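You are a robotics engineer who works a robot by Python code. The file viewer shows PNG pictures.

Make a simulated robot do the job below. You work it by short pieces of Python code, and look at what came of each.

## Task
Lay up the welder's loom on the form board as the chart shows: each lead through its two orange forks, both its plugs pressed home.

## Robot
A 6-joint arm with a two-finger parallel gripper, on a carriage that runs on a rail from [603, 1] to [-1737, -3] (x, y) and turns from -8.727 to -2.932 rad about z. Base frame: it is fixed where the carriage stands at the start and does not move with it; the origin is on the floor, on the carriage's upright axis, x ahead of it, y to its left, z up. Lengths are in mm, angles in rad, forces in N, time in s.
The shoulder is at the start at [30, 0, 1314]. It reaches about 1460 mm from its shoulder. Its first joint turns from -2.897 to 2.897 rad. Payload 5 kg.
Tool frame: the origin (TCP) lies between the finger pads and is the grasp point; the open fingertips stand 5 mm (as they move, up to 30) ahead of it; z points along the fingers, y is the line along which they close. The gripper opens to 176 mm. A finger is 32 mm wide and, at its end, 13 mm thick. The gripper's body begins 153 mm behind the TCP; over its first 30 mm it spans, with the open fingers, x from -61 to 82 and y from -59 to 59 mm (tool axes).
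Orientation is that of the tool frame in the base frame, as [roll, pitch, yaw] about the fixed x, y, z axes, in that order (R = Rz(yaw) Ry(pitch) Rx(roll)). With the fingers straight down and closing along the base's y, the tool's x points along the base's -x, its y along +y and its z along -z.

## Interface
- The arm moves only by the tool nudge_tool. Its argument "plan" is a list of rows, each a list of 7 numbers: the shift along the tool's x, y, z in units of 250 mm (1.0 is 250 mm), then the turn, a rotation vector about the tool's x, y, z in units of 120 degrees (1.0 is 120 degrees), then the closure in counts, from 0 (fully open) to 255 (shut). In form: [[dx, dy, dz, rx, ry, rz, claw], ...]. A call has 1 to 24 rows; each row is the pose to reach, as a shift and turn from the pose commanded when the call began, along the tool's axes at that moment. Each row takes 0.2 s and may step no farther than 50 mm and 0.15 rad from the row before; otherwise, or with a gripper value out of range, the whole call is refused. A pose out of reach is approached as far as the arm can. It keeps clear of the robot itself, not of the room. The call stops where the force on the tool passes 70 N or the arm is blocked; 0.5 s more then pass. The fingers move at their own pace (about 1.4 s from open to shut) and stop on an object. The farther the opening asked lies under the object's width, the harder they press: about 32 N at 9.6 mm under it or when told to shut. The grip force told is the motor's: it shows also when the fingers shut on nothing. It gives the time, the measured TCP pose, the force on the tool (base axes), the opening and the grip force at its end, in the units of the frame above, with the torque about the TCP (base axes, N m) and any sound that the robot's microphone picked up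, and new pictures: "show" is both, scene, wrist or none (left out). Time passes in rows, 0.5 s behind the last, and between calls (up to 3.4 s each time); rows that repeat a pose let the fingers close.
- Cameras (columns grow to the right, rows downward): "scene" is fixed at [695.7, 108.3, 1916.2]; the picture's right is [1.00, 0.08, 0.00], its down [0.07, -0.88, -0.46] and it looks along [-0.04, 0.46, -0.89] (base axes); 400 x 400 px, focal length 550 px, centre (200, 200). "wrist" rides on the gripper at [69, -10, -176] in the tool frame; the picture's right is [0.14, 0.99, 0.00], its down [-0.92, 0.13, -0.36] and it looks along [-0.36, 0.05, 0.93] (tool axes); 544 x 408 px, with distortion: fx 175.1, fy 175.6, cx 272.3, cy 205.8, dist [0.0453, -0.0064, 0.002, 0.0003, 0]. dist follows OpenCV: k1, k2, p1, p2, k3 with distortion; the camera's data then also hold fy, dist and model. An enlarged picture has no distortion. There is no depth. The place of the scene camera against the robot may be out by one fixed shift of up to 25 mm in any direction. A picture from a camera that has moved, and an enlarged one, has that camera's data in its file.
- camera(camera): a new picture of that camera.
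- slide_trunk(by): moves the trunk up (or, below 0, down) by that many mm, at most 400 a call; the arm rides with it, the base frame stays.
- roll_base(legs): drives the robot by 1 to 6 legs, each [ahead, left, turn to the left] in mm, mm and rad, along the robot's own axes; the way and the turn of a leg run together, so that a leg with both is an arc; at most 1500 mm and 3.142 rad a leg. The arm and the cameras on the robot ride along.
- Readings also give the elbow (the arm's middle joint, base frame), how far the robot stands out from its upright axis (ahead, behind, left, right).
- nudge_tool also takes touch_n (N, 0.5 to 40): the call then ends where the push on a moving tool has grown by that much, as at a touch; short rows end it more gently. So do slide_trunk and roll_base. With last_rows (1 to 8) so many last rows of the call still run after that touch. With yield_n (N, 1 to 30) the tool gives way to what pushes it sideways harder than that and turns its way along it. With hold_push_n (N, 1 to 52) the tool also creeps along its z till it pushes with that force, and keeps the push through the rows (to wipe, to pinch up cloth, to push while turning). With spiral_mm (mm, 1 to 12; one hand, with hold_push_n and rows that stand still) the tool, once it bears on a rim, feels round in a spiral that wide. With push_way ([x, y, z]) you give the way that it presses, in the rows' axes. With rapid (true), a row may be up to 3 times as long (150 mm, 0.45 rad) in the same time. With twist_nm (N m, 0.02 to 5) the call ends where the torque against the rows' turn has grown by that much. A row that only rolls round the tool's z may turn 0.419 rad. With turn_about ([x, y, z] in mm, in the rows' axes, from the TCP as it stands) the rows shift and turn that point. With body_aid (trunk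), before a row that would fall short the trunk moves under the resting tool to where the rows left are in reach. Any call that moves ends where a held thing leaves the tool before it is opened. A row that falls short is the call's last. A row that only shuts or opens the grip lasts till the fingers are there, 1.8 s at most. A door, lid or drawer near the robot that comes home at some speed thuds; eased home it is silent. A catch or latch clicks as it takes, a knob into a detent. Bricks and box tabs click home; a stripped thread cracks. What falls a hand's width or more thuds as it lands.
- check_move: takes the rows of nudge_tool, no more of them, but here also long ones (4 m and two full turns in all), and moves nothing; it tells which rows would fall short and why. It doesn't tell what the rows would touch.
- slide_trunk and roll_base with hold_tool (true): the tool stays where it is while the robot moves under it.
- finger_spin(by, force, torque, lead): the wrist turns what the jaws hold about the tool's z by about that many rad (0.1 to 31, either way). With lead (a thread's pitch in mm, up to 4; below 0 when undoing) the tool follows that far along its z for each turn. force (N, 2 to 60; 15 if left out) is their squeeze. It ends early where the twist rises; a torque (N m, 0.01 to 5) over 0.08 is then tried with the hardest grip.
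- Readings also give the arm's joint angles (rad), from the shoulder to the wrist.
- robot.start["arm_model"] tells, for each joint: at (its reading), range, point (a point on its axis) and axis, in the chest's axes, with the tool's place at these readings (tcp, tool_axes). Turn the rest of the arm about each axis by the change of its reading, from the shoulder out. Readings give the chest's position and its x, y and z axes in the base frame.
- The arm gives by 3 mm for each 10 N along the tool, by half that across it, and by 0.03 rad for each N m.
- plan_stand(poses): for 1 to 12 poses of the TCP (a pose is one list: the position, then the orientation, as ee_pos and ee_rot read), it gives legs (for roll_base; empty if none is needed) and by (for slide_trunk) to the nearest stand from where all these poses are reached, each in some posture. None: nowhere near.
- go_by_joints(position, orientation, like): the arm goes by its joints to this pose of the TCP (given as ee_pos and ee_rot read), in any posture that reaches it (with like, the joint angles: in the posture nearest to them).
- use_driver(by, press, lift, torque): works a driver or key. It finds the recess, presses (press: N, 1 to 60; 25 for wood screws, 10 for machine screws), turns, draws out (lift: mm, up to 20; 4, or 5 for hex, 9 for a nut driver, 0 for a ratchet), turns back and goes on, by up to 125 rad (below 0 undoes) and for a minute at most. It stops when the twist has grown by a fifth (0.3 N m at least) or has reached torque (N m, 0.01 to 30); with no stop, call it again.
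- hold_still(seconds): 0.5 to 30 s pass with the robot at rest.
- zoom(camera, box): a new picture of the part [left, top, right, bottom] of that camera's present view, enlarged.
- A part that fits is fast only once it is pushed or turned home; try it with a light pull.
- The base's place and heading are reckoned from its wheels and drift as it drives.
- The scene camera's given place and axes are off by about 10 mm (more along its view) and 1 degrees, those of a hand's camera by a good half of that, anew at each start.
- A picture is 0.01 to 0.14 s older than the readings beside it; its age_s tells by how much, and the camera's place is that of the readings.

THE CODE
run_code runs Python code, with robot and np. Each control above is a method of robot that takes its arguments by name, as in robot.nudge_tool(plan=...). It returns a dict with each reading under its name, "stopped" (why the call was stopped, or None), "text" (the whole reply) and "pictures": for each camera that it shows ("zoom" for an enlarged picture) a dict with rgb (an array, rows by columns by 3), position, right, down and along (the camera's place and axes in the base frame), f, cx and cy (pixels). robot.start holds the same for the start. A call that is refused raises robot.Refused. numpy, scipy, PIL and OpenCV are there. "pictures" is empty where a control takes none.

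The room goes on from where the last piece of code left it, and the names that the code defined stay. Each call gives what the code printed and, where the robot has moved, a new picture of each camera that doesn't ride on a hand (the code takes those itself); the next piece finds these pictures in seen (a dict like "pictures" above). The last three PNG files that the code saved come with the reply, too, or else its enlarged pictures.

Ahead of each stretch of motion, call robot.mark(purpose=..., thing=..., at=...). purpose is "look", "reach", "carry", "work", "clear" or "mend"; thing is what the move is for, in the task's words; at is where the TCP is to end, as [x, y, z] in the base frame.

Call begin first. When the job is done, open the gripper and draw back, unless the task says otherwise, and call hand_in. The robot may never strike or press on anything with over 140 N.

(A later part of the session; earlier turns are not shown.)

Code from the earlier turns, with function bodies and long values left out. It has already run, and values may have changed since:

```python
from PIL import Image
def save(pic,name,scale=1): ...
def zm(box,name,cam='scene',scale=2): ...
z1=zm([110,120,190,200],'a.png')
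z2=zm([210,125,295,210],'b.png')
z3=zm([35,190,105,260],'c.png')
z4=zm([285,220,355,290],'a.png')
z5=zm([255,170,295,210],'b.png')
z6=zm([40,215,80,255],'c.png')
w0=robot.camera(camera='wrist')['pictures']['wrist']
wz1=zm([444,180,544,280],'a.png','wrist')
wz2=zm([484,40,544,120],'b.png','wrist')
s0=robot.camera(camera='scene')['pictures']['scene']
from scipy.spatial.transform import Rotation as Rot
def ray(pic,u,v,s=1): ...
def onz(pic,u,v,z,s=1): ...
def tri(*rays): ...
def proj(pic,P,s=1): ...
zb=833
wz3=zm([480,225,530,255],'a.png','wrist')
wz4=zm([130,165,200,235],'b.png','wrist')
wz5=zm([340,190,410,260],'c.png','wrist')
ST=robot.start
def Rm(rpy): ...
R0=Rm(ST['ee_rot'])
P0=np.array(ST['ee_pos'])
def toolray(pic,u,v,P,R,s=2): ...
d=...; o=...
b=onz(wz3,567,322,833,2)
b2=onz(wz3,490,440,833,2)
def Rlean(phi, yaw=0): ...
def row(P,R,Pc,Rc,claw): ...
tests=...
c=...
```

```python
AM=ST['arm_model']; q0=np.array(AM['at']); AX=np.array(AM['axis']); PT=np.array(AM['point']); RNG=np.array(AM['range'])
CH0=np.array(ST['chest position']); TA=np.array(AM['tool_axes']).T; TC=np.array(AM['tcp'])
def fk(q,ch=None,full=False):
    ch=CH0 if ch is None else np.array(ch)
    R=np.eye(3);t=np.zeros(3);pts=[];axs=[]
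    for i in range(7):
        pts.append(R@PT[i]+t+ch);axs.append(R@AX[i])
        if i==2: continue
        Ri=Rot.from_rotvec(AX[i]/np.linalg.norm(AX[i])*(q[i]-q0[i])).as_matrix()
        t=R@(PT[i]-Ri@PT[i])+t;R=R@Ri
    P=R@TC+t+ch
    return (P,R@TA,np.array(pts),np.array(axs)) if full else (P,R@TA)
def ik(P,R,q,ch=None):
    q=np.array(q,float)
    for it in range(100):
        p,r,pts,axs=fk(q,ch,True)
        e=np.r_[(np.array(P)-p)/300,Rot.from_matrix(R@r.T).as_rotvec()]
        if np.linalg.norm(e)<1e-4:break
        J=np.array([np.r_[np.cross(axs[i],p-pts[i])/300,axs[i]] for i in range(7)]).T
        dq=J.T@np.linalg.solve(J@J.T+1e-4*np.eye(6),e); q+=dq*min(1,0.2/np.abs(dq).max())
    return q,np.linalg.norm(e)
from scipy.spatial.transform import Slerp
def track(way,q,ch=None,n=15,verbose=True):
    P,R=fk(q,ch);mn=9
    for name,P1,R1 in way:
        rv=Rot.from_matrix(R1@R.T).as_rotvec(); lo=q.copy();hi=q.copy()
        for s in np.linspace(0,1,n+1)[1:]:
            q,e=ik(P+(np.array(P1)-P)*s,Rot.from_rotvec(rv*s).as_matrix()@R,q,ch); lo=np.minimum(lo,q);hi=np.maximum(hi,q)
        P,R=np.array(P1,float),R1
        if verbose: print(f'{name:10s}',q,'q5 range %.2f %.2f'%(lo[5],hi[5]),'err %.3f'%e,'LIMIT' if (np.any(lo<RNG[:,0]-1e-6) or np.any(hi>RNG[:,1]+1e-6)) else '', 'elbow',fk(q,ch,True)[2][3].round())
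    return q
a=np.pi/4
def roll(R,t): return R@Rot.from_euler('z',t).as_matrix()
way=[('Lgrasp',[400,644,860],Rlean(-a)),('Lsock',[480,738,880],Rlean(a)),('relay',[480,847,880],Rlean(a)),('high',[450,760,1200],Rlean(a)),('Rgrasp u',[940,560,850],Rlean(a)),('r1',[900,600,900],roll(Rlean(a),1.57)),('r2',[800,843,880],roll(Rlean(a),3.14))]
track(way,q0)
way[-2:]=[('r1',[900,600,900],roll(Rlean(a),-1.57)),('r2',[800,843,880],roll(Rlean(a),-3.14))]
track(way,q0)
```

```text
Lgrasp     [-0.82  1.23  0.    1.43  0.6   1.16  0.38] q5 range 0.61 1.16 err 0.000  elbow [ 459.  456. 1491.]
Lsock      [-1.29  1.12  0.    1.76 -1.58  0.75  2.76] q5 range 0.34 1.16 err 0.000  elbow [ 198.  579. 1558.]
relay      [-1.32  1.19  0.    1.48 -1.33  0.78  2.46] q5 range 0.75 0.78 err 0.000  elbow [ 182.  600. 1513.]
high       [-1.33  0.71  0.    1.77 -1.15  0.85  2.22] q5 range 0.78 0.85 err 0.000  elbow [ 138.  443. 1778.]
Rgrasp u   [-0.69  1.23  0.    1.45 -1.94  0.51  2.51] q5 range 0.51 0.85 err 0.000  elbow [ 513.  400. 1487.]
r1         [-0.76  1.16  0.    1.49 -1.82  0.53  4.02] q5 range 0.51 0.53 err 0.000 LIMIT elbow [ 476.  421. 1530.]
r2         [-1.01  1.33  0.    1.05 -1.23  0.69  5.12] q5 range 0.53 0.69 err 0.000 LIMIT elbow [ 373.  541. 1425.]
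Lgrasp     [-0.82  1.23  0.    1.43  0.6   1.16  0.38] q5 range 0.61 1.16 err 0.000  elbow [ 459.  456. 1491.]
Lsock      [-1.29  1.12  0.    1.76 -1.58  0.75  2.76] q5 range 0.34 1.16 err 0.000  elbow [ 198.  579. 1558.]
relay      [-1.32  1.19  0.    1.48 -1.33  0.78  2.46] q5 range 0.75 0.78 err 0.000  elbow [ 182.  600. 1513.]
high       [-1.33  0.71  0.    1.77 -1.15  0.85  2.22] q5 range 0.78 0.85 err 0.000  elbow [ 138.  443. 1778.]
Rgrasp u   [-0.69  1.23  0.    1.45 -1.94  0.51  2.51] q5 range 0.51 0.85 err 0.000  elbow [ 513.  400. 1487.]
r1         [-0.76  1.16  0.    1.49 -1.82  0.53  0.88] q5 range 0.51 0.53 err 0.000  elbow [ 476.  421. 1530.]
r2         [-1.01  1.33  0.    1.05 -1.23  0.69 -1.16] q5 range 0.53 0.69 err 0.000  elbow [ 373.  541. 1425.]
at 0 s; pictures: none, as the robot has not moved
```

```python
from scipy.interpolate import CubicSpline, PchipInterpolator
class S: pass
S.P=P0.copy(); S.R=TA.copy(); S.R=Rot.from_matrix(S.R).as_matrix(); S.claw=0; S.last=ST; S.log=[]
def pose(r=None):
    r=S.last if r is None else r
    return np.array(r['ee_pos']),Rm(r['ee_rot'])
def path(way,G=np.zeros(3),step=45.,ang=0.135,ease=True,claw=None,start=None):
    """way: list of (point of G, R). Smooth curve from the commanded pose; returns list of (P,R,claw)"""
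    Pc,Rc=(S.P,S.R) if start is None else start
    G=np.array(G,float)
    pts=[Pc+Rc@G]+[np.array(w[0],float) for w in way]; Rs=[Rc]+[w[1] for w in way]
    c=[0]
    for i in range(1,len(pts)):
        c.append(c[-1]+max(np.linalg.norm(pts[i]-pts[i-1])/step,Rot.from_matrix(Rs[i]@Rs[i-1].T).magnitude()/ang,1e-3))
    sp=PchipInterpolator(c,np.array(pts)); sl=Slerp(c,Rot.from_matrix(np.array(Rs)))
    u=np.linspace(0,c[-1],600); RR=sl(u); PP=sp(u)-RR.apply(G)
    d=np.maximum(np.linalg.norm(np.diff(PP,axis=0),axis=1)/step,(RR[1:]*RR[:-1].inv()).magnitude()/ang)+1e-9
    L=np.r_[0,np.cumsum(d)]; T=L[-1]
    n=max(1,int(np.ceil(T-1e-4)))
    while True:
        w=np.ones(n)
        if ease and n>=3: w[0]=0.55; w[-1]=0.45
        if w.sum()>=T-1e-4: break
        n+=1
    s=np.cumsum(w)/w.sum()*T; uu=np.clip(np.interp(s,L,u),0,c[-1])
    cl=np.full(n,S.claw) if claw is None else S.claw+(claw-S.claw)*np.minimum(1,np.arange(1,n+1)/max(1,0.7*n))
    return [(sp(x)-sl(x).apply(G),sl(x).as_matrix(),int(round(k))) for x,k in zip(uu,cl)]
def brief(r):
    print('t',r['time_s'],'pos',r['ee_pos'],'rot',r['ee_rot'],'F',r['force'],'M',r['wrist_torque'],'w',r['width'],'gf',r['grip_force'],'q',r.get('joint angles'),'| stopped:',r['stopped'])
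    known={'time_s','ee_pos','ee_rot','force','wrist_torque','width','grip_force','joint angles','elbow','trunk travel left (down, up)','robot x, y, heading','stands out','chest position','chest axes','text','pictures','stopped'}
    ex={k:v for k,v in r.items() if k not in known}
    if ex: print('   ',ex)
def check(ps):
    idx=np.unique(np.linspace(0,len(ps)-1,min(24,len(ps))).round().astype(int))
    return robot.check_move(plan=[row(ps[i][0],ps[i][1],S.P,S.R,ps[i][2]) for i in idx])['text']
def run(ps,quiet=False,**kw):
    for i in range(0,len(ps),24):
        ch=ps[i:i+24]
        r=robot.nudge_tool(plan=[[float(x) for x in row(p,R,S.P,S.R,c)] for p,R,c in ch],**kw)
        S.last=r; S.log.append(r); S.claw=ch[-1][2]
        if r['stopped']:
            S.P,S.R=pose(r); brief(r); return r
        S.P,S.R=ch[-1][0].copy(),ch[-1][1].copy()
    if not quiet:
        brief(r); p,R=pose(r); print('   off cmd',p-S.P,np.degrees(Rot.from_matrix(R@S.R.T).as_rotvec()))
    return r
d2r=np.pi/180
ps=path([([560,430,1060],Rlean(-28*d2r))],claw=200); print(len(ps),check(ps))
robot.mark(purpose='reach',thing='left plug of the red lead',at=[410,644,850])
r=run(ps)
w1=robot.camera(camera='wrist')['pictures']['wrist']; save(w1,'w.png',2)
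```

```text
13 every row is in reach
t 3.1 pos [560.1, 431.0, 1060.6] rot [-3.131, -0.487, 3.141] F [-0.1, -0.5, 0.1] M [0.09, -0.02, -0.03] w 37.8 gf 0.1 q [-0.565, 0.833, 0.0, 1.712, 0.283, 1.042, 0.363] | stopped: None
    {"joints allow a turn about the tool's z of": [2.618, -3.316]}
   off cmd [0.1 1.  0.6] [-0.54 -0.1   0.25]
at 3 s; pictures: scene, w.png
```

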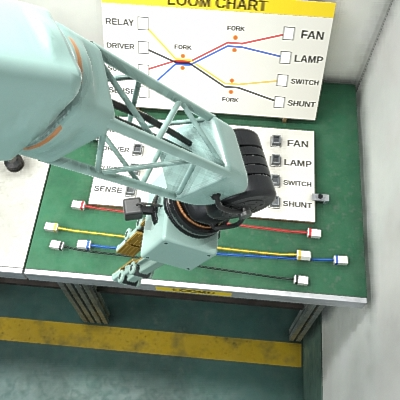

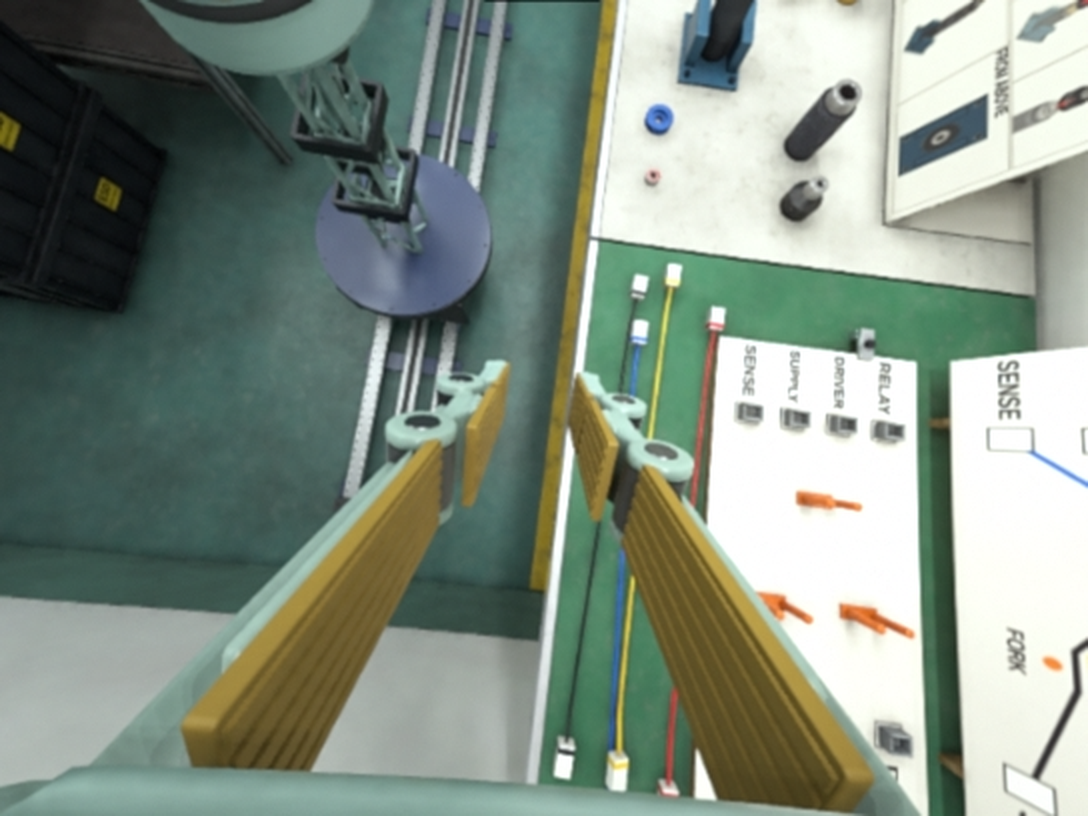

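```python
def projd(pic,P):
    q=np.array(P,float)-pic['position']; z=q@pic['along']; x=q@pic['right']/z; y=q@pic['down']/z
    k1,k2,p1,p2,k3=pic['dist']; r2=x*x+y*y; f=1+k1*r2+k2*r2*r2
    return np.array([pic['cx']+pic['f']*(x*f+2*p1*x*y+p2*(r2+2*x*x)),pic['cy']+pic['fy']*(y*f+p1*(r2+2*y*y)+2*p2*x*y)])
def wzoom(uv,w=90):
    h=w*0.75; l=min(max(uv[0]-w/2,0),544-w); t=min(max(uv[1]-h/2,0),408-h)
    z=robot.zoom(camera='wrist',box=[float(l),float(t),float(l+w),float(t+h)])['pictures']['zoom']; return z
V={}
V[0]=dict(r=ST,z=[wz1,wz2,wz3,wz4,wz5],w=w0)
a1=wzoom((365,175),80); a2=wzoom((410,200),100); a3=wzoom((270,205),90); a4=wzoom((440,365),80); a5=wzoom((325,155),80); a6=wzoom((310,375),80);a7=wzoom((420,280),120)
V[1]=dict(r=r,z=[a1,a2,a3,a4,a5,a6,a7],w=w1)
save(a1,'a.png',2);save(a2,'b.png',2);save(a3,'c.png',2)
for v in V.values():
    P,R=pose(v['r']); w=v['w']; print(R.T@(w['position']-P), R.T@w['right'],R.T@w['along'])
```

```text
[  68.73   -9.76 -176.36] [0.14 0.99 0.  ] [-0.36  0.05  0.93]
[  68.92  -10.55 -175.57] [0.14 0.99 0.  ] [-0.36  0.05  0.93]
at 3 s; pictures: a.png, b.png, c.png
```

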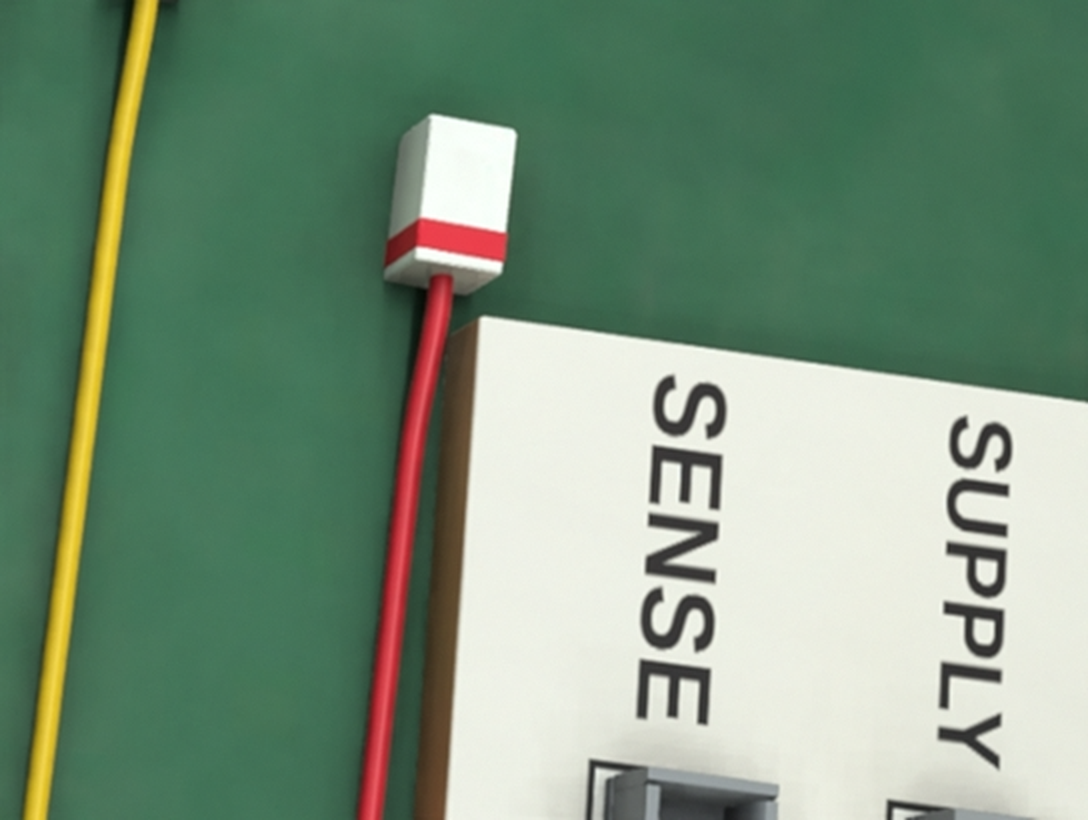

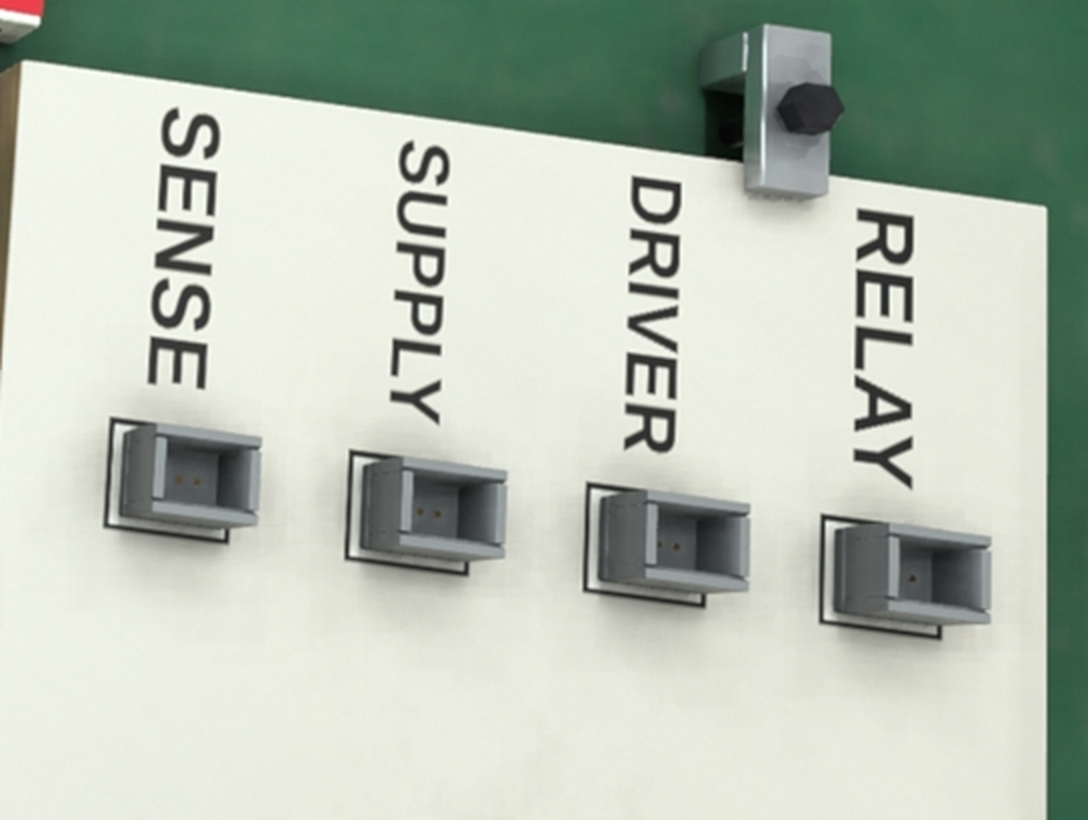

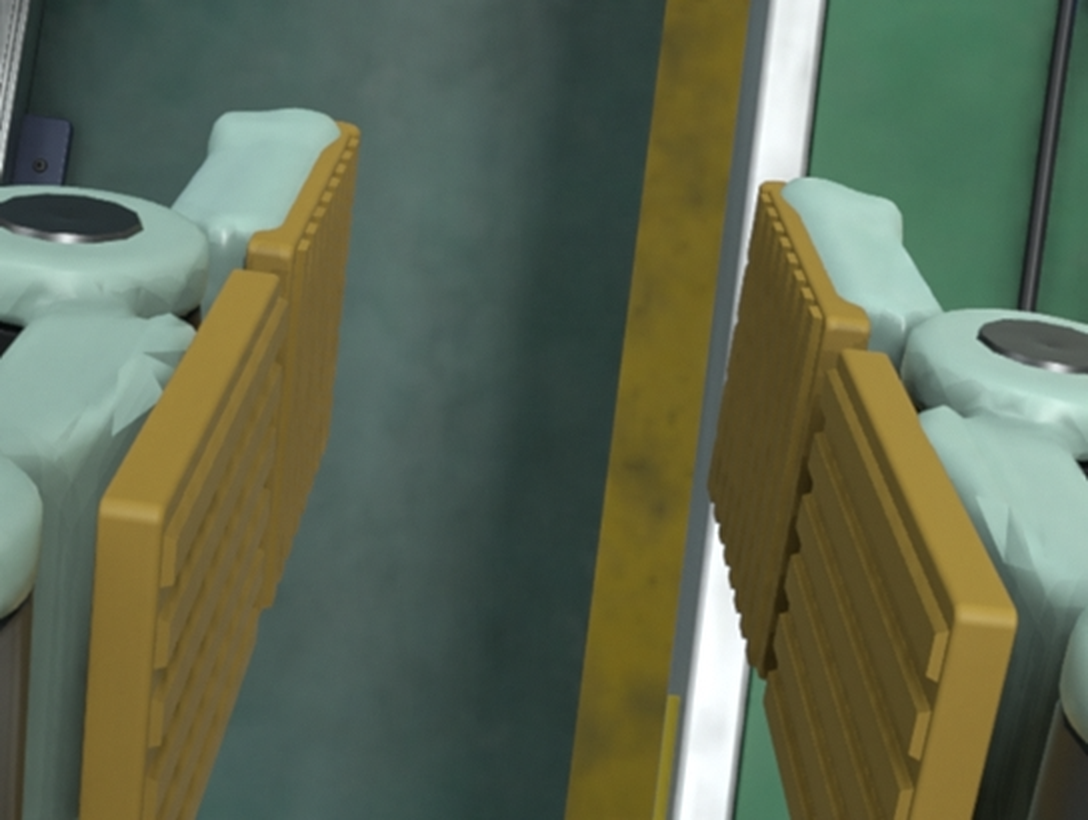

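```python
from scipy.optimize import least_squares
from scipy.ndimage import map_coordinates, gaussian_filter
from PIL import ImageDraw
CAL=dict(w=np.zeros(6),s=np.zeros(6),B=np.array([653.3,764.3,833,-0.0097]))
def cam(pic,cal=None):
    cal=CAL if cal is None else cal
    c=cal['s'] if abs(pic['position'][2]-1916.2)<0.5 else cal['w']
    A=np.array([pic['right'],pic['down'],pic['along']],float).T
    U,_,Vt=np.linalg.svd(A);A=U@Vt
    return pic['position']+A@c[:3],A@Rot.from_rotvec(c[3:]).as_matrix()
def pj(pic,P,cal=None):
    o,A=cam(pic,cal); q=(np.atleast_2d(P)-o)@A
    x=q[:,0]/q[:,2];y=q[:,1]/q[:,2]
    if 'dist' in pic:
        k1,k2,p1,p2,k3=pic['dist']; r2=x*x+y*y; f=1+k1*r2+k2*r2*r2
        x,y=x*f+2*p1*x*y+p2*(r2+2*x*x),y*f+p1*(r2+2*y*y)+2*p2*x*y
    return np.c_[pic['cx']+pic['f']*x,pic['cy']+pic.get('fy',pic['f'])*y]
def cpic(pic):
    o,A=cam(pic); q=dict(pic); q.update(position=o,right=A[:,0],down=A[:,1],along=A[:,2]); return q
def B2W(p,B=None):
    B=CAL['B'] if B is None else B
    return np.array(p,float)@Rot.from_euler('z',B[3]).as_matrix().T+B[:3]
SOCK=dict(SENSE=(-160,-81),SUPPLY=(-160,-27),DRIVER=(-160,27),RELAY=(-160,81),SHUNT=(160,-81),SWITCH=(160,-27),LAMP=(160,27),FAN=(160,81))
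def oc(n,sx,sy): return (SOCK[n][0]+sx*12.1,SOCK[n][1]+sy*14.1,0)
OBS=[(z2,(552,779),oc('SHUNT',-1,-1)),(z2,(654,786),oc('SHUNT',1,-1)),(z2,(659,586),oc('SWITCH',1,-1)),(z2,(663,394),oc('LAMP',1,-1)),(z2,(668,208),oc('FAN',1,-1)),
(z1,(254,160),oc('RELAY',-1,-1)),(z1,(220,353),oc('DRIVER',-1,-1)),(z1,(186,553),oc('SUPPLY',-1,-1)),(z1,(150,762),oc('SENSE',-1,-1)),
(wz3,(187,252),oc('SHUNT',-1,-1)),(wz3,(90,406),oc('SHUNT',1,-1)),(wz3,(456,452),oc('SWITCH',1,-1)),(wz3,(816,496),oc('LAMP',1,-1)),(wz1,(951,531),oc('FAN',1,-1)),(wz1,(946,703),(250,120,0)),
(a2,(110,418),oc('SENSE',-1,-1)),(a2,(104,527),oc('SENSE',1,-1)),(a2,(346,559),oc('SUPPLY',1,-1)),(a2,(584,591),oc('DRIVER',1,-1)),(a2,(820,623),oc('RELAY',1,-1)),(a2,(1046,207),(-250,120,0)),(a1,(481,316),(-250,-120,0)),
(s0,(265*2/3,608*2/3),(-250,-120,0)),(s0,(944*2/3,664*2/3),(250,-120,0)),(s0,(942*2/3,394*2/3),(250,120,0)),(s0,(319*2/3,347*2/3),(-250,120,0))]
def unpack(x): return dict(w=x[:6],s=x[6:12],B=x[12:16])
def pack(): return np.r_[CAL['w'],CAL['s'],CAL['B']]
def prior(x): return np.r_[x[:3]/7,x[3:6]/0.01,x[6:9]/18,x[9:12]/0.017]
def res(x):
    c=unpack(x); return np.r_[np.concatenate([(pj(p,B2W(X,c['B']),c)[0]-np.array(uv)/2)/0.7 for p,uv,X in OBS]),prior(x)]
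sol=least_squares(res,pack(),x_scale='jac'); CAL.update(unpack(sol.x)); print({k:v.round(4).tolist() for k,v in CAL.items()}); print(sol.fun.round(1))
save(a4,'a.png',2);save(a5,'b.png',2);save(a6,'c.png',2)
```

```text
{'w': [0.3598, 1.7337, 4.8654, 0.0027, 0.0033, 0.0123], 's': [3.792, 2.9947, -5.2371, -0.0001, 0.0056, -0.0007], 'B': [665.0495, 759.6256, 837.1725, -0.007]}
[-0.6 -0.5  0.3  0.5  0.   0.1  0.3 -0.3 -0.2  0.3 -0.4  0.2  0.2 -0.1 -0.   0.1  0.1 -0.3  0.3 -0.7 -0.4  0.1 -0.5 -0.4  1.1  0.2 -1.9  0.9  0.2  1.7  1.
  0.3  0.7  0.8 -0.4  0.5 -0.5  0.1 -1.  -0.7  0.6 -1.3 -0.1  0.1  0.2  0.8  0.6  0.4  0.2 -0.5  0.2 -0.4  0.1  0.2  0.7  0.3  0.3  1.2  0.2  0.2 -0.3 -0.
  0.3 -0. ]
at 3 s; pictures: a.png, b.png, c.png
```

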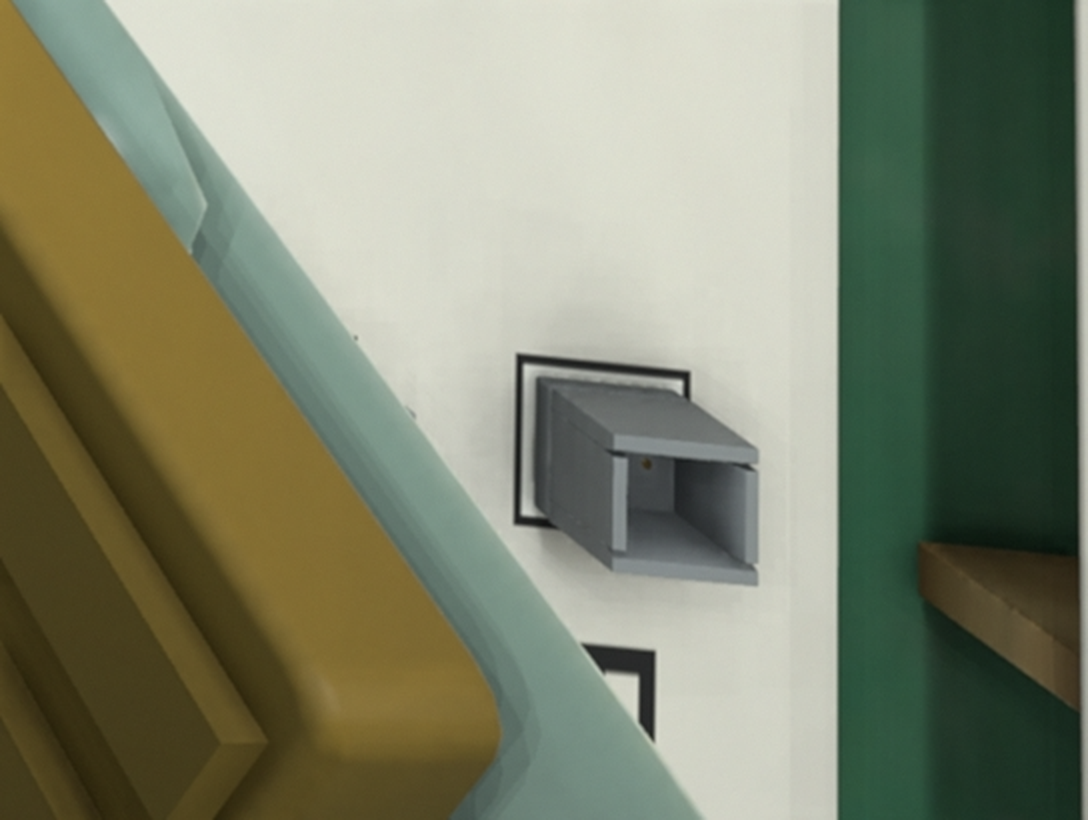

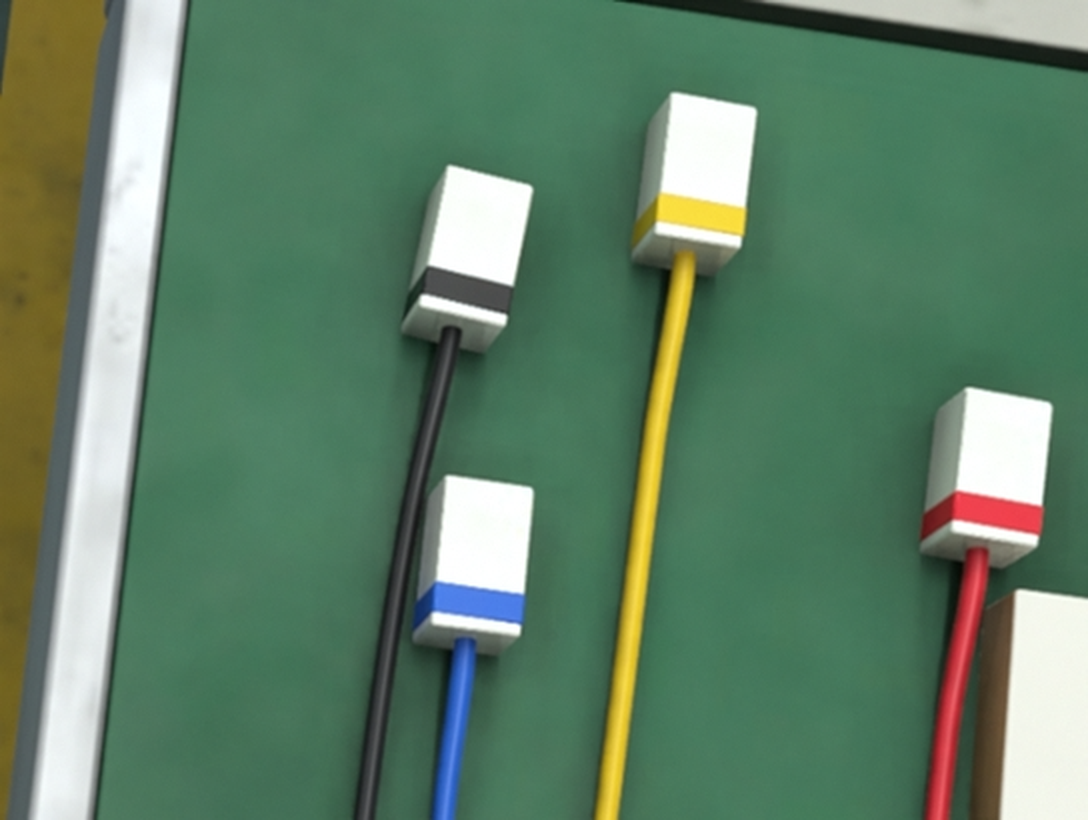

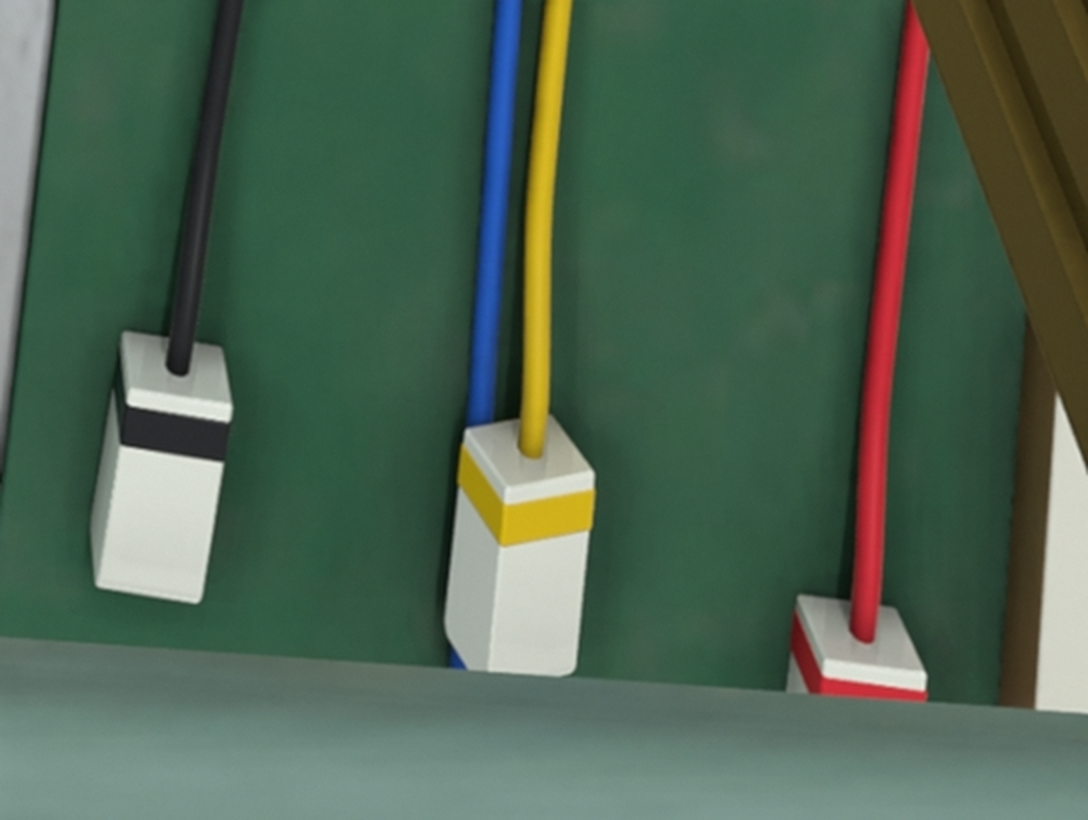

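```python
def img(pic):
    if '_g' not in pic: pic['_g']=np.stack([gaussian_filter(pic['rgb'][...,k].astype(float),0.7) for k in range(3)],-1)
    return pic['_g']
def samp(pic,uv):
    g=img(pic); return np.stack([map_coordinates(g[...,k],[uv[...,1]-.5,uv[...,0]-.5],order=1,mode='nearest') for k in range(3)],-1)
def hit_box(o,X,c,Rb,half,eps=0.15):
    # does the segment from X toward o pass through the box?
    a=(X-c)@Rb; d=(o-X)@Rb; h=np.array(half)-eps
    with np.errstate(divide='ignore',invalid='ignore'):
        t1=(-h-a)/d; t2=(h-a)/d
    tn=np.minimum(t1,t2).max(1); tf=np.maximum(t1,t2).min(1)
    return (tn<tf)&(tf>0)&(tn<1)
def seg_samples(segs,ds=1.0,trim=1.2):
    X=[];T=[]
    for a,b in segs:
        a=np.array(a,float);b=np.array(b,float);L=np.linalg.norm(b-a)
        for s in np.linspace(trim,L-trim,max(2,int(L/ds))): X.append(a+(b-a)*s/L);T.append((b-a)/L)
    return np.array(X),np.array(T)
def find(pic,X,T,rng,kind='edge',thr=4,cal=None):
    uv=pj(pic,X,cal); t=pj(pic,X+0.5*T,cal)-uv; t/=np.linalg.norm(t,axis=1)[:,None]+1e-9; n=np.c_[-t[:,1],t[:,0]]
    H,W=pic['rgb'].shape[:2]; ok=(uv[:,0]>4)&(uv[:,0]<W-4)&(uv[:,1]>4)&(uv[:,1]<H-4)
    s=np.arange(-rng-1,rng+1.01,0.25)
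    prof=sum(samp(pic,uv[:,None]+s[None,:,None]*n[:,None]+k*t[:,None]) for k in (-1,0,1))/3
    if kind=='edge': g=np.linalg.norm(prof[:,8:]-prof[:,:-8],axis=2)/2
    else: m=prof.mean(2); g=(np.maximum(m.max(1)[:,None]-m,0))[:,4:-4]/3
    s=s[4:-4]; gw=g*np.exp(-0.5*(s/(rng*1.2))**2)[None]; i=gw.argmax(1)
    ok&=(g[np.arange(len(i)),i]>thr)&(i>0)&(i<len(s)-1)
    off=np.array([ (lambda w,ss:(w*ss).sum()/(w.sum()+1e-9))(np.maximum(g[k,max(0,j-5):j+6]-0.6*g[k,j],0),s[max(0,j-5):j+6]) for k,j in enumerate(i)])
    return ok,uv+off[:,None]*n,n
PD=dict(L=28.,W=16.,H=12.,b0=2.5,b1=7.5)
def plug_segs(D=None):
    D=PD if D is None else D
    L,w,h=D['L'],D['W']/2,D['H']/2; segs=[]
    for sy in(-1,1):
        for sz in(-1,1): segs.append(((0,sy*w,sz*h),(L,sy*w,sz*h)))
    for x,e in((0,0),(L,0),(D['b0'],.15),(D['b1'],.15)):
        for s in(-1,1): segs+= [((x,s*(w+e),-h),(x,s*(w+e),h)),((x,-w,s*(h+e)),(x,w,s*(h+e)))]
    return segs
def overlay(pic,items,name,s=2,crop=None):
    im=Image.fromarray(pic['rgb']); im=im.resize((im.width*s,im.height*s),Image.LANCZOS); d=ImageDraw.Draw(im)
    for uv,col in items:
        for u,v in uv: d.ellipse([u*s-1,v*s-1,u*s+1,v*s+1],fill=col)
    if crop is not None: im=im.crop(crop)
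    if name: im.save(name)
    return im
def fit_plug(pics,p,R,free='flat',rngs=(8,5,3,2),occ=[],show=None,sig=None):
    """plug frame: x nose, y width, z up as it lay; origin at the rear face's middle"""
    p=np.array(p,float); X,T=seg_samples(plug_segs())
    def mk(x):
        if free=='flat': return p+[x[0],x[1],0],Rot.from_euler('z',x[2]).as_matrix()@R
        return p+x[:3],Rot.from_rotvec(x[3:]).as_matrix()@R
    x=np.zeros(3 if free=='flat' else 6)
    for rng in rngs:
        pp,RR=mk(x); data=[]
        for pic in pics:
            Xw=X@RR.T+pp; o=cam(pic)[0]
            vis=~hit_box(o,Xw,pp+RR@[PD['L']/2,0,0],RR,[PD['L']/2,PD['W']/2,PD['H']/2],0.05)
            for b in occ: vis&=~hit_box(o,Xw,*b)
            ok,uv,n=find(pic,Xw,T@RR.T,rng); ok&=vis; data.append((pic,X[ok],uv[ok],n[ok]))
        def f(x):
            pp,RR=mk(x); r=np.concatenate([((pj(pic,Xs@RR.T+pp)-uv)*n).sum(1) for pic,Xs,uv,n in data])
            return r if sig is None else np.r_[r,x/np.array(sig)]
        sol=least_squares(f,x,loss='cauchy',f_scale=max(0.5,rng/4),x_scale='jac'); x=sol.x
    pp,RR=mk(x)
    if show:
        ims=[]
        for pic,Xs,uv,n in data:
            m=pj(pic,Xs@RR.T+pp); c=m.mean(0)*3 if len(m) else np.zeros(2); h=max(150,int(np.ptp(m,axis=0).max()*2.1)) if len(m) else 150
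            ims.append(overlay(pic,[(m,(255,0,255))],None,3,(int(c[0]-h),int(c[1]-h),int(c[0]+h),int(c[1]+h))).resize((500,500)))
        out=Image.new('RGB',(500*len(ims),500)); [out.paste(m,(500*i,0)) for i,m in enumerate(ims)]; out.save(show)
    return pp,RR,dict(n=len(sol.fun),med=float(np.median(np.abs(sol.fun))).__round__(2))
Ryaw=lambda t:Rot.from_euler('z',t).as_matrix()
pr,e=tri(ray(cpic(z3),570,184,2),ray(cpic(a1),442,277,2)); print(pr,e)
py,e=tri(ray(cpic(z3),262,435,2),ray(cpic(a5),684,254,2)); print(py,e)
pr,Rr,info=fit_plug([z3,a1,a5],pr,Ryaw(np.pi-0.05),'6',show='a.png'); print(pr,np.degrees(Rot.from_matrix(Rr).as_euler('xyz')),info)
py,Ry,info=fit_plug([z3,z6,a5],py,Ryaw(np.pi-0.05),'6',show='b.png'); print(py,np.degrees(Rot.from_matrix(Ry).as_euler('xyz')),info)
print('corner',B2W((-250,-120,0)))
P1,R1=pose(V[1]['r'])
for pic,uv,y,(P,R) in [(wz4,(730,150),-88,(P0,R0)),(wz4,(744,503),-88,(P0,R0)),(wz5,(337,131),88,(P0,R0)),(wz5,(236,448),88,(P0,R0))]:
    o,d=toolray(cpic(pic),*uv,P,R); print(o+d*(y-o[1])/d[1])
ra=toolray(cpic(a3),359,127,P1,R1); rb=toolray(cpic(a3),761,186,P1,R1); rc=toolray(cpic(a3),709,492,P1,R1); rd=toolray(cpic(a3),329,436,P1,R1)
for zt in (20,25,30): print(zt,[o+d*(zt-o[2])/d[2] for o,d in (ra,rb,rc,rd)])
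```

```text
[406.98 634.86 834.96] [0.1, 0.1]
[357.59 578.05 832.65] [0.0, 0.0]
[405.5  637.16 830.56] [ -0.83   0.49 177.01] {'n': 668, 'med': 0.47}
[357.07 578.99 830.3 ] [ -1.82   0.21 177.25] {'n': 658, 'med': 0.54}
corner [414.22 641.37 837.17]
[ 19.77 -88.    -6.47]
[-10.74 -88.    -7.34]
[15.35 88.    2.7 ]
[-16.95  88.     2.77]
20 [array([ 18.56, -22.2 ,  20.  ]), array([17.78, 15.31, 20.  ]), array([-13.33,  15.22,  20.  ]), array([-12.18, -22.23,  20.  ])]
25 [array([ 17.33, -22.53,  25.  ]), array([16.53, 15.96, 25.  ]), array([-15.39,  15.87,  25.  ]), array([-14.21, -22.56,  25.  ])]
30 [array([ 16.1 , -22.85,  30.  ]), array([15.28, 16.61, 30.  ]), array([-17.45,  16.52,  30.  ]), array([-16.24, -22.88,  30.  ])]
at 3 s; pictures: a.png, b.png
```

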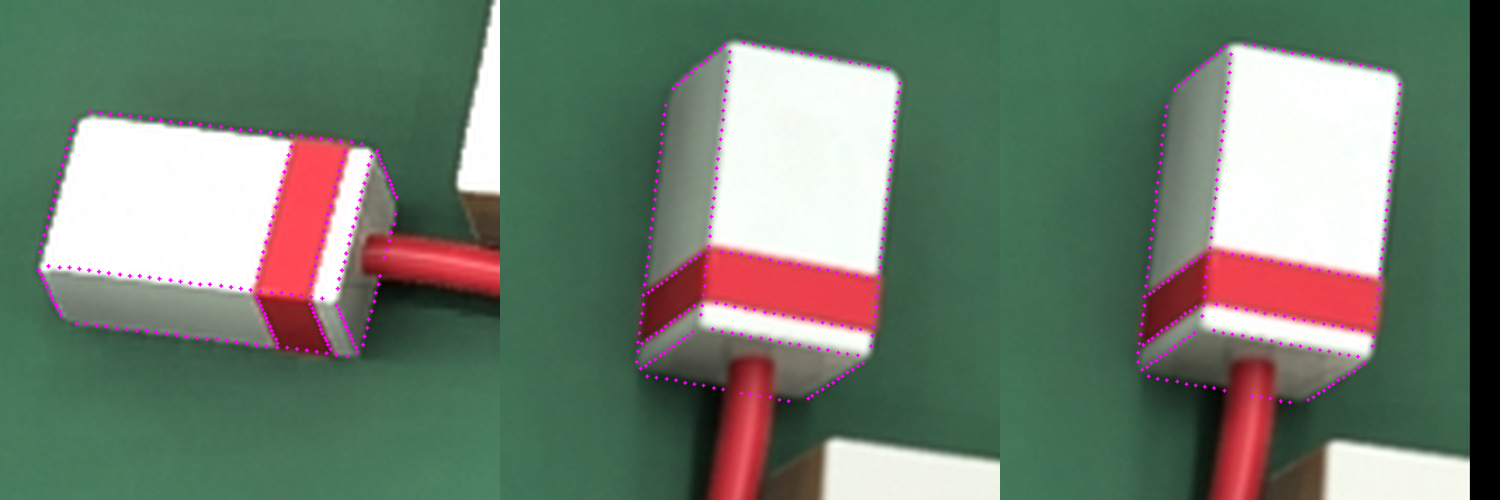

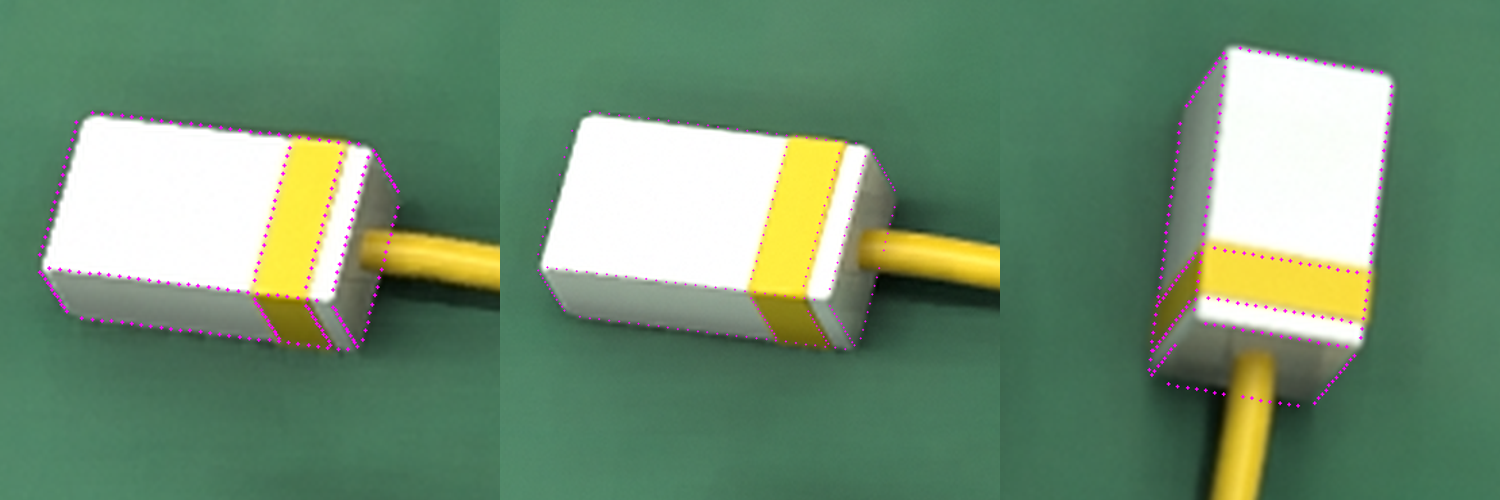

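```python
OW,OH=11.7,13.7
def board_feats():
    dark=[];edge=[]
    for n,(x,y) in SOCK.items():
        c=[(x-OW,y-OH,0),(x+OW,y-OH,0),(x+OW,y+OH,0),(x-OW,y+OH,0)]
        dark+=[(c[i],c[(i+1)%4]) for i in range(4)]
    c=[(-250,-120,0),(250,-120,0),(250,120,0),(-250,120,0)]
    edge=[(c[i],c[(i+1)%4]) for i in range(4)]
    return seg_samples(dark,1.5,1.8),seg_samples(edge,6,5)
BF=board_feats()
def board_data(pic,rng=3,only=None):
    out=[];o=cam(pic)[0];Rb=Ryaw(CAL['B'][3])
    for (X,T),kind in zip(BF,('dark','edge')):
        Xw=B2W(X); oc_,A=cam(pic); vis=((Xw-o)@A[:,2])>30
        uv=pj(pic,Xw); H,W=pic['rgb'].shape[:2]; vis&=(uv[:,0]>5)&(uv[:,0]<W-5)&(uv[:,1]>5)&(uv[:,1]<H-5)
        for n,(x,y) in SOCK.items(): vis&=~hit_box(o,Xw,B2W((x,y,6.25)),Rb,(9.3+1.1,11.3+1.1,6.25+0.8),0)
        if only is not None: vis&=np.linalg.norm(X[:,:2]-SOCK[only],axis=1)<25
        if vis.sum()<3: continue
        ok,uv,n=find(pic,Xw[vis],T[vis]@Rb.T,rng,kind,thr=20 if kind=='dark' else 20)
        # the board must be bright beside the line
        br=np.maximum(samp(pic,uv+5*n).min(1),samp(pic,uv-5*n).min(1)); ok&=br>150
        out.append((X[vis][ok],uv[ok],n[ok]))
    if not out: return None
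    return tuple(np.concatenate(k) for k in zip(*out))
def mount(v):
    P,R=pose(v['r']); w=v['w']; A=np.array([w['right'],w['down'],w['along']]).T
    return R.T@(w['position']-P),R.T@A
MT=np.array([69,-10,-176.]); MR=Rot.from_matrix([mount(v)[1] for v in V.values()]).mean().as_matrix()
def tool_of(pic):
    A=np.array([pic['right'],pic['down'],pic['along']]).T; R=Rot.from_matrix(A@MR.T).as_matrix(); return pic['position']-R@MT,R
FOBS=[(wz4,(730,150),1,-88,0),(wz4,(744,503),-1,-88,0),(wz5,(337,131),1,88,0),(wz5,(236,448),-1,88,0),(a3,(359,127),1,-18.9,1),(a3,(761,186),1,18.9,1),(a3,(709,492),-1,18.9,1),(a3,(329,436),-1,-18.9,1)]
BP=[[z1,z2,z5],[wz1,wz3],[a1,a2,a4,a7]]
FZ=np.array([15.7,4,27.])
def bundle(rng=3,verbose=True):
    global FZ
    data=[[(p,board_data(p,rng)) for p in grp] for grp in BP]
    data=[[(p,d) for p,d in g if d is not None and len(d[0])>3] for g in data]
    nv=len(BP)
    def f(x,split=False):
        c=unpack(x); fz=x[16:19]; dv=x[19:].reshape(nv,6); out=[]
        for g,dd in zip(data,dv):
            cc=dict(c); cc['w']=c['w']+dd
            for p,(X,uv,n) in g:
                r=((pj(p,B2W(X,c['B']),cc)-uv)*n).sum(1); out.append(r if split else np.sign(r)*np.sqrt(np.log1p((r/0.6)**2))*0.6/0.8)
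        if split: return out
        for p,uv,sx,y,k in FOBS:
            P,R=tool_of(p); out.append((pj(p,P+R@[sx*fz[0],y,fz[1+k]],c)[0]-np.array(uv)/2)/2.0)
        out+=[prior(x),[(fz[0]-15.7)/0.4,(fz[1]-4.5)/1.0],(dv/np.r_[[0.15]*3,[0.0004]*3]).ravel()]
        return np.concatenate(out)
    sol=least_squares(f,np.r_[pack(),FZ,np.zeros(6*nv)],x_scale='jac'); CAL.update(unpack(sol.x)); FZ=sol.x[16:19]
    if verbose:
        sd=np.sqrt(np.diag(np.linalg.inv(sol.jac.T@sol.jac)))
        print({k:v.round(4).tolist() for k,v in CAL.items()},FZ); print('sd',sd[:19].round(4).tolist())
        print('med px',[(len(r),round(float(np.median(np.abs(r))),2)) for r in f(sol.x,True)])
        print('finger res',sol.fun[-(6*nv+14+2*len(FOBS)):-(6*nv+14)].round(1)); print('dv',(sol.x[19:].reshape(nv,6)*[1,1,1,1e3,1e3,1e3]).round(2))
    return data
bundle(4,False); D=bundle(3)
p,(X,uv,n)=D[2][1]; overlay(p,[(uv,(255,0,0)),(pj(p,B2W(X)),(0,255,255))],'a.png')
```

```text
{'w': [2.3412, 1.5572, 10.5951, 0.0005, 0.0061, 0.0068], 's': [7.1292, 6.4421, 0.469, 0.0038, 0.0022, -0.0055], 'B': [663.4082, 762.3826, 833.8318, -0.0021]} [15.75  3.86 27.8 ]
sd [0.1666, 0.3562, 0.7998, 0.0006, 0.0005, 0.0008, 1.2091, 1.0763, 0.7382, 0.0008, 0.001, 0.0008, 0.5926, 0.2251, 0.7585, 0.0009, 0.1338, 0.82, 1.1126]
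med px [(148, 0.08), (159, 0.15), (68, 0.09), (176, 0.3), (97, 0.12), (45, 0.48), (193, 0.33), (55, 0.42), (32, 0.14)]
finger res [-0.4  1.   0.4  0.1  0.5 -1.  -0.1 -0.9  0.3  0.8 -0.2 -0.8 -0.4 -1.  -0.1  1.3]
dv [[-0.    0.   -0.   -0.   -0.   -0.  ]
 [-0.01  0.01 -0.05 -0.05  0.29  0.71]
 [ 0.    0.01  0.05  0.01 -0.3  -0.55]]
at 3 s; pictures: a.png
```

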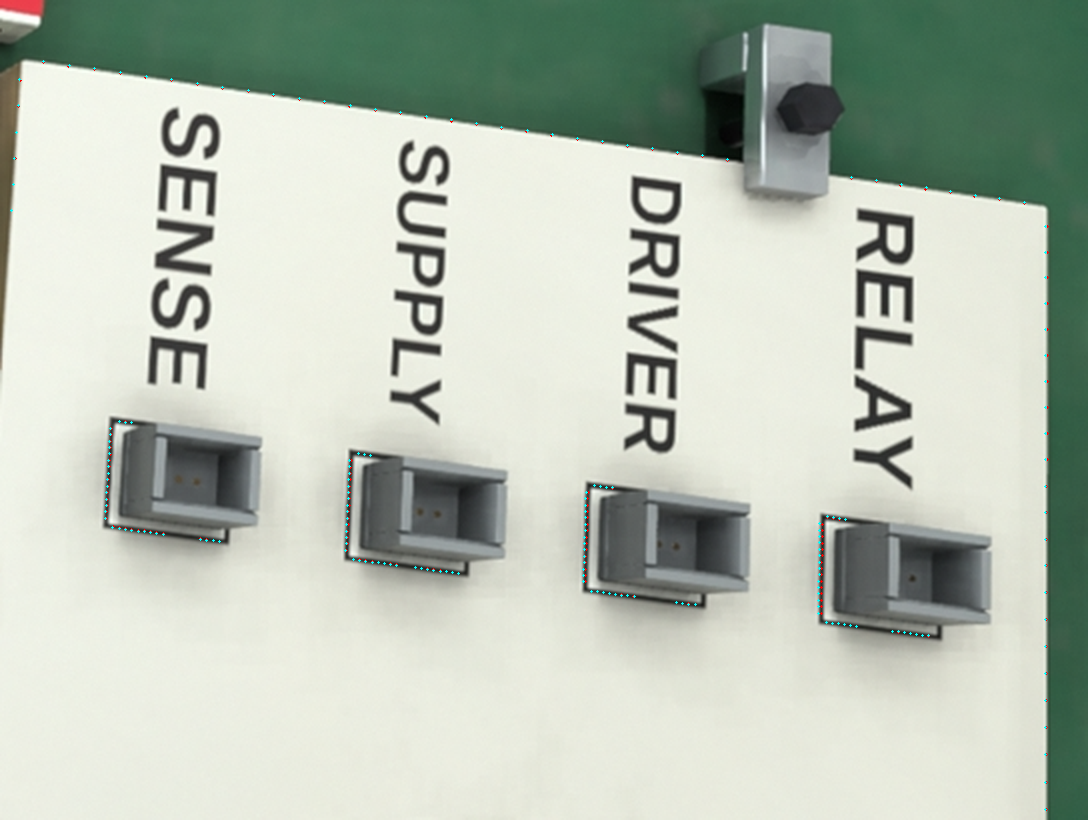

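```python
pr,Rr,info=fit_plug([z3,a1,a5],pr+[-1.5,3,-3],Ryaw(np.pi-0.05),'6',rngs=(12,8,5,3,2)); print(pr,np.degrees(Rot.from_matrix(Rr).as_euler('xyz')),info,'corner',B2W((-250,-120,0)))
def yawof(R): return np.arctan2(R[1,0],R[0,0])
def grasp_pose(p,Rp,th=45,uA=2.5,nA=None,top=True,zt=None):
    zt=FZ[2] if zt is None else zt
    t=th*d2r
    if nA is None: nA=16-(15.3-uA)/np.tan(t)
    z=np.array([np.sin(t),0,-np.cos(t)]); x=np.array([np.cos(t),0,np.sin(t)])*(1 if top else -1)
    Rt=Rp@np.c_[x,np.cross(z,x),z]
    A=np.array([-16 if top else 16,0,zt])
    return p+Rp@[nA,0,uA-6]-Rt@A,Rt
Pg,Rg=grasp_pose(pr,Ryaw(yawof(Rr))); print(Pg,Rot.from_matrix(Rg).as_euler('xyz'))
pre=Pg-45*Rg[:,2]+[0,0,15]
ps=path([(pre,Rg)],claw=207); print(len(ps),check(ps))
r=run(ps)
def look(targets,w=90):
    wp=robot.camera(camera='wrist')['pictures']['wrist']
    zs=[wzoom(pj(wp,t)[0],w) for t in targets]
    V[len(V)]=dict(r=S.last,z=zs,w=wp); return wp,zs
w2,(b1,b2,b3)=look([pr,B2W((-160,-81,0)),B2W((-160,54,0))])
b4=wzoom((270,205),90)
save(w2,'w.png',2);save(b1,'a.png',2);save(b4,'b.png',2)
```

```text
[404.63 639.42 826.44] [ -0.63   0.76 177.26] {'n': 667, 'med': 0.48} corner [413.15 642.92 833.83]
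[409.77 639.18 853.92] [-3.14 -0.79  3.09]
8 every row is in reach
t 5.3 pos [440.7, 636.3, 901.2] rot [-3.136, -0.782, 3.092] F [-0.4, -0.1, -0.8] M [0.0, -0.01, -0.02] w 34.0 gf 0.1 q [-0.771, 1.187, 0.0, 1.412, 0.581, 1.206, 0.419] | stopped: None
    {"joints allow a turn about the tool's z of": [2.443, -3.316]}
   off cmd [-0.85 -1.36  0.46] [-0.24 -0.18  0.13]
at 5 s; pictures: scene, w.png, a.png, b.png
```

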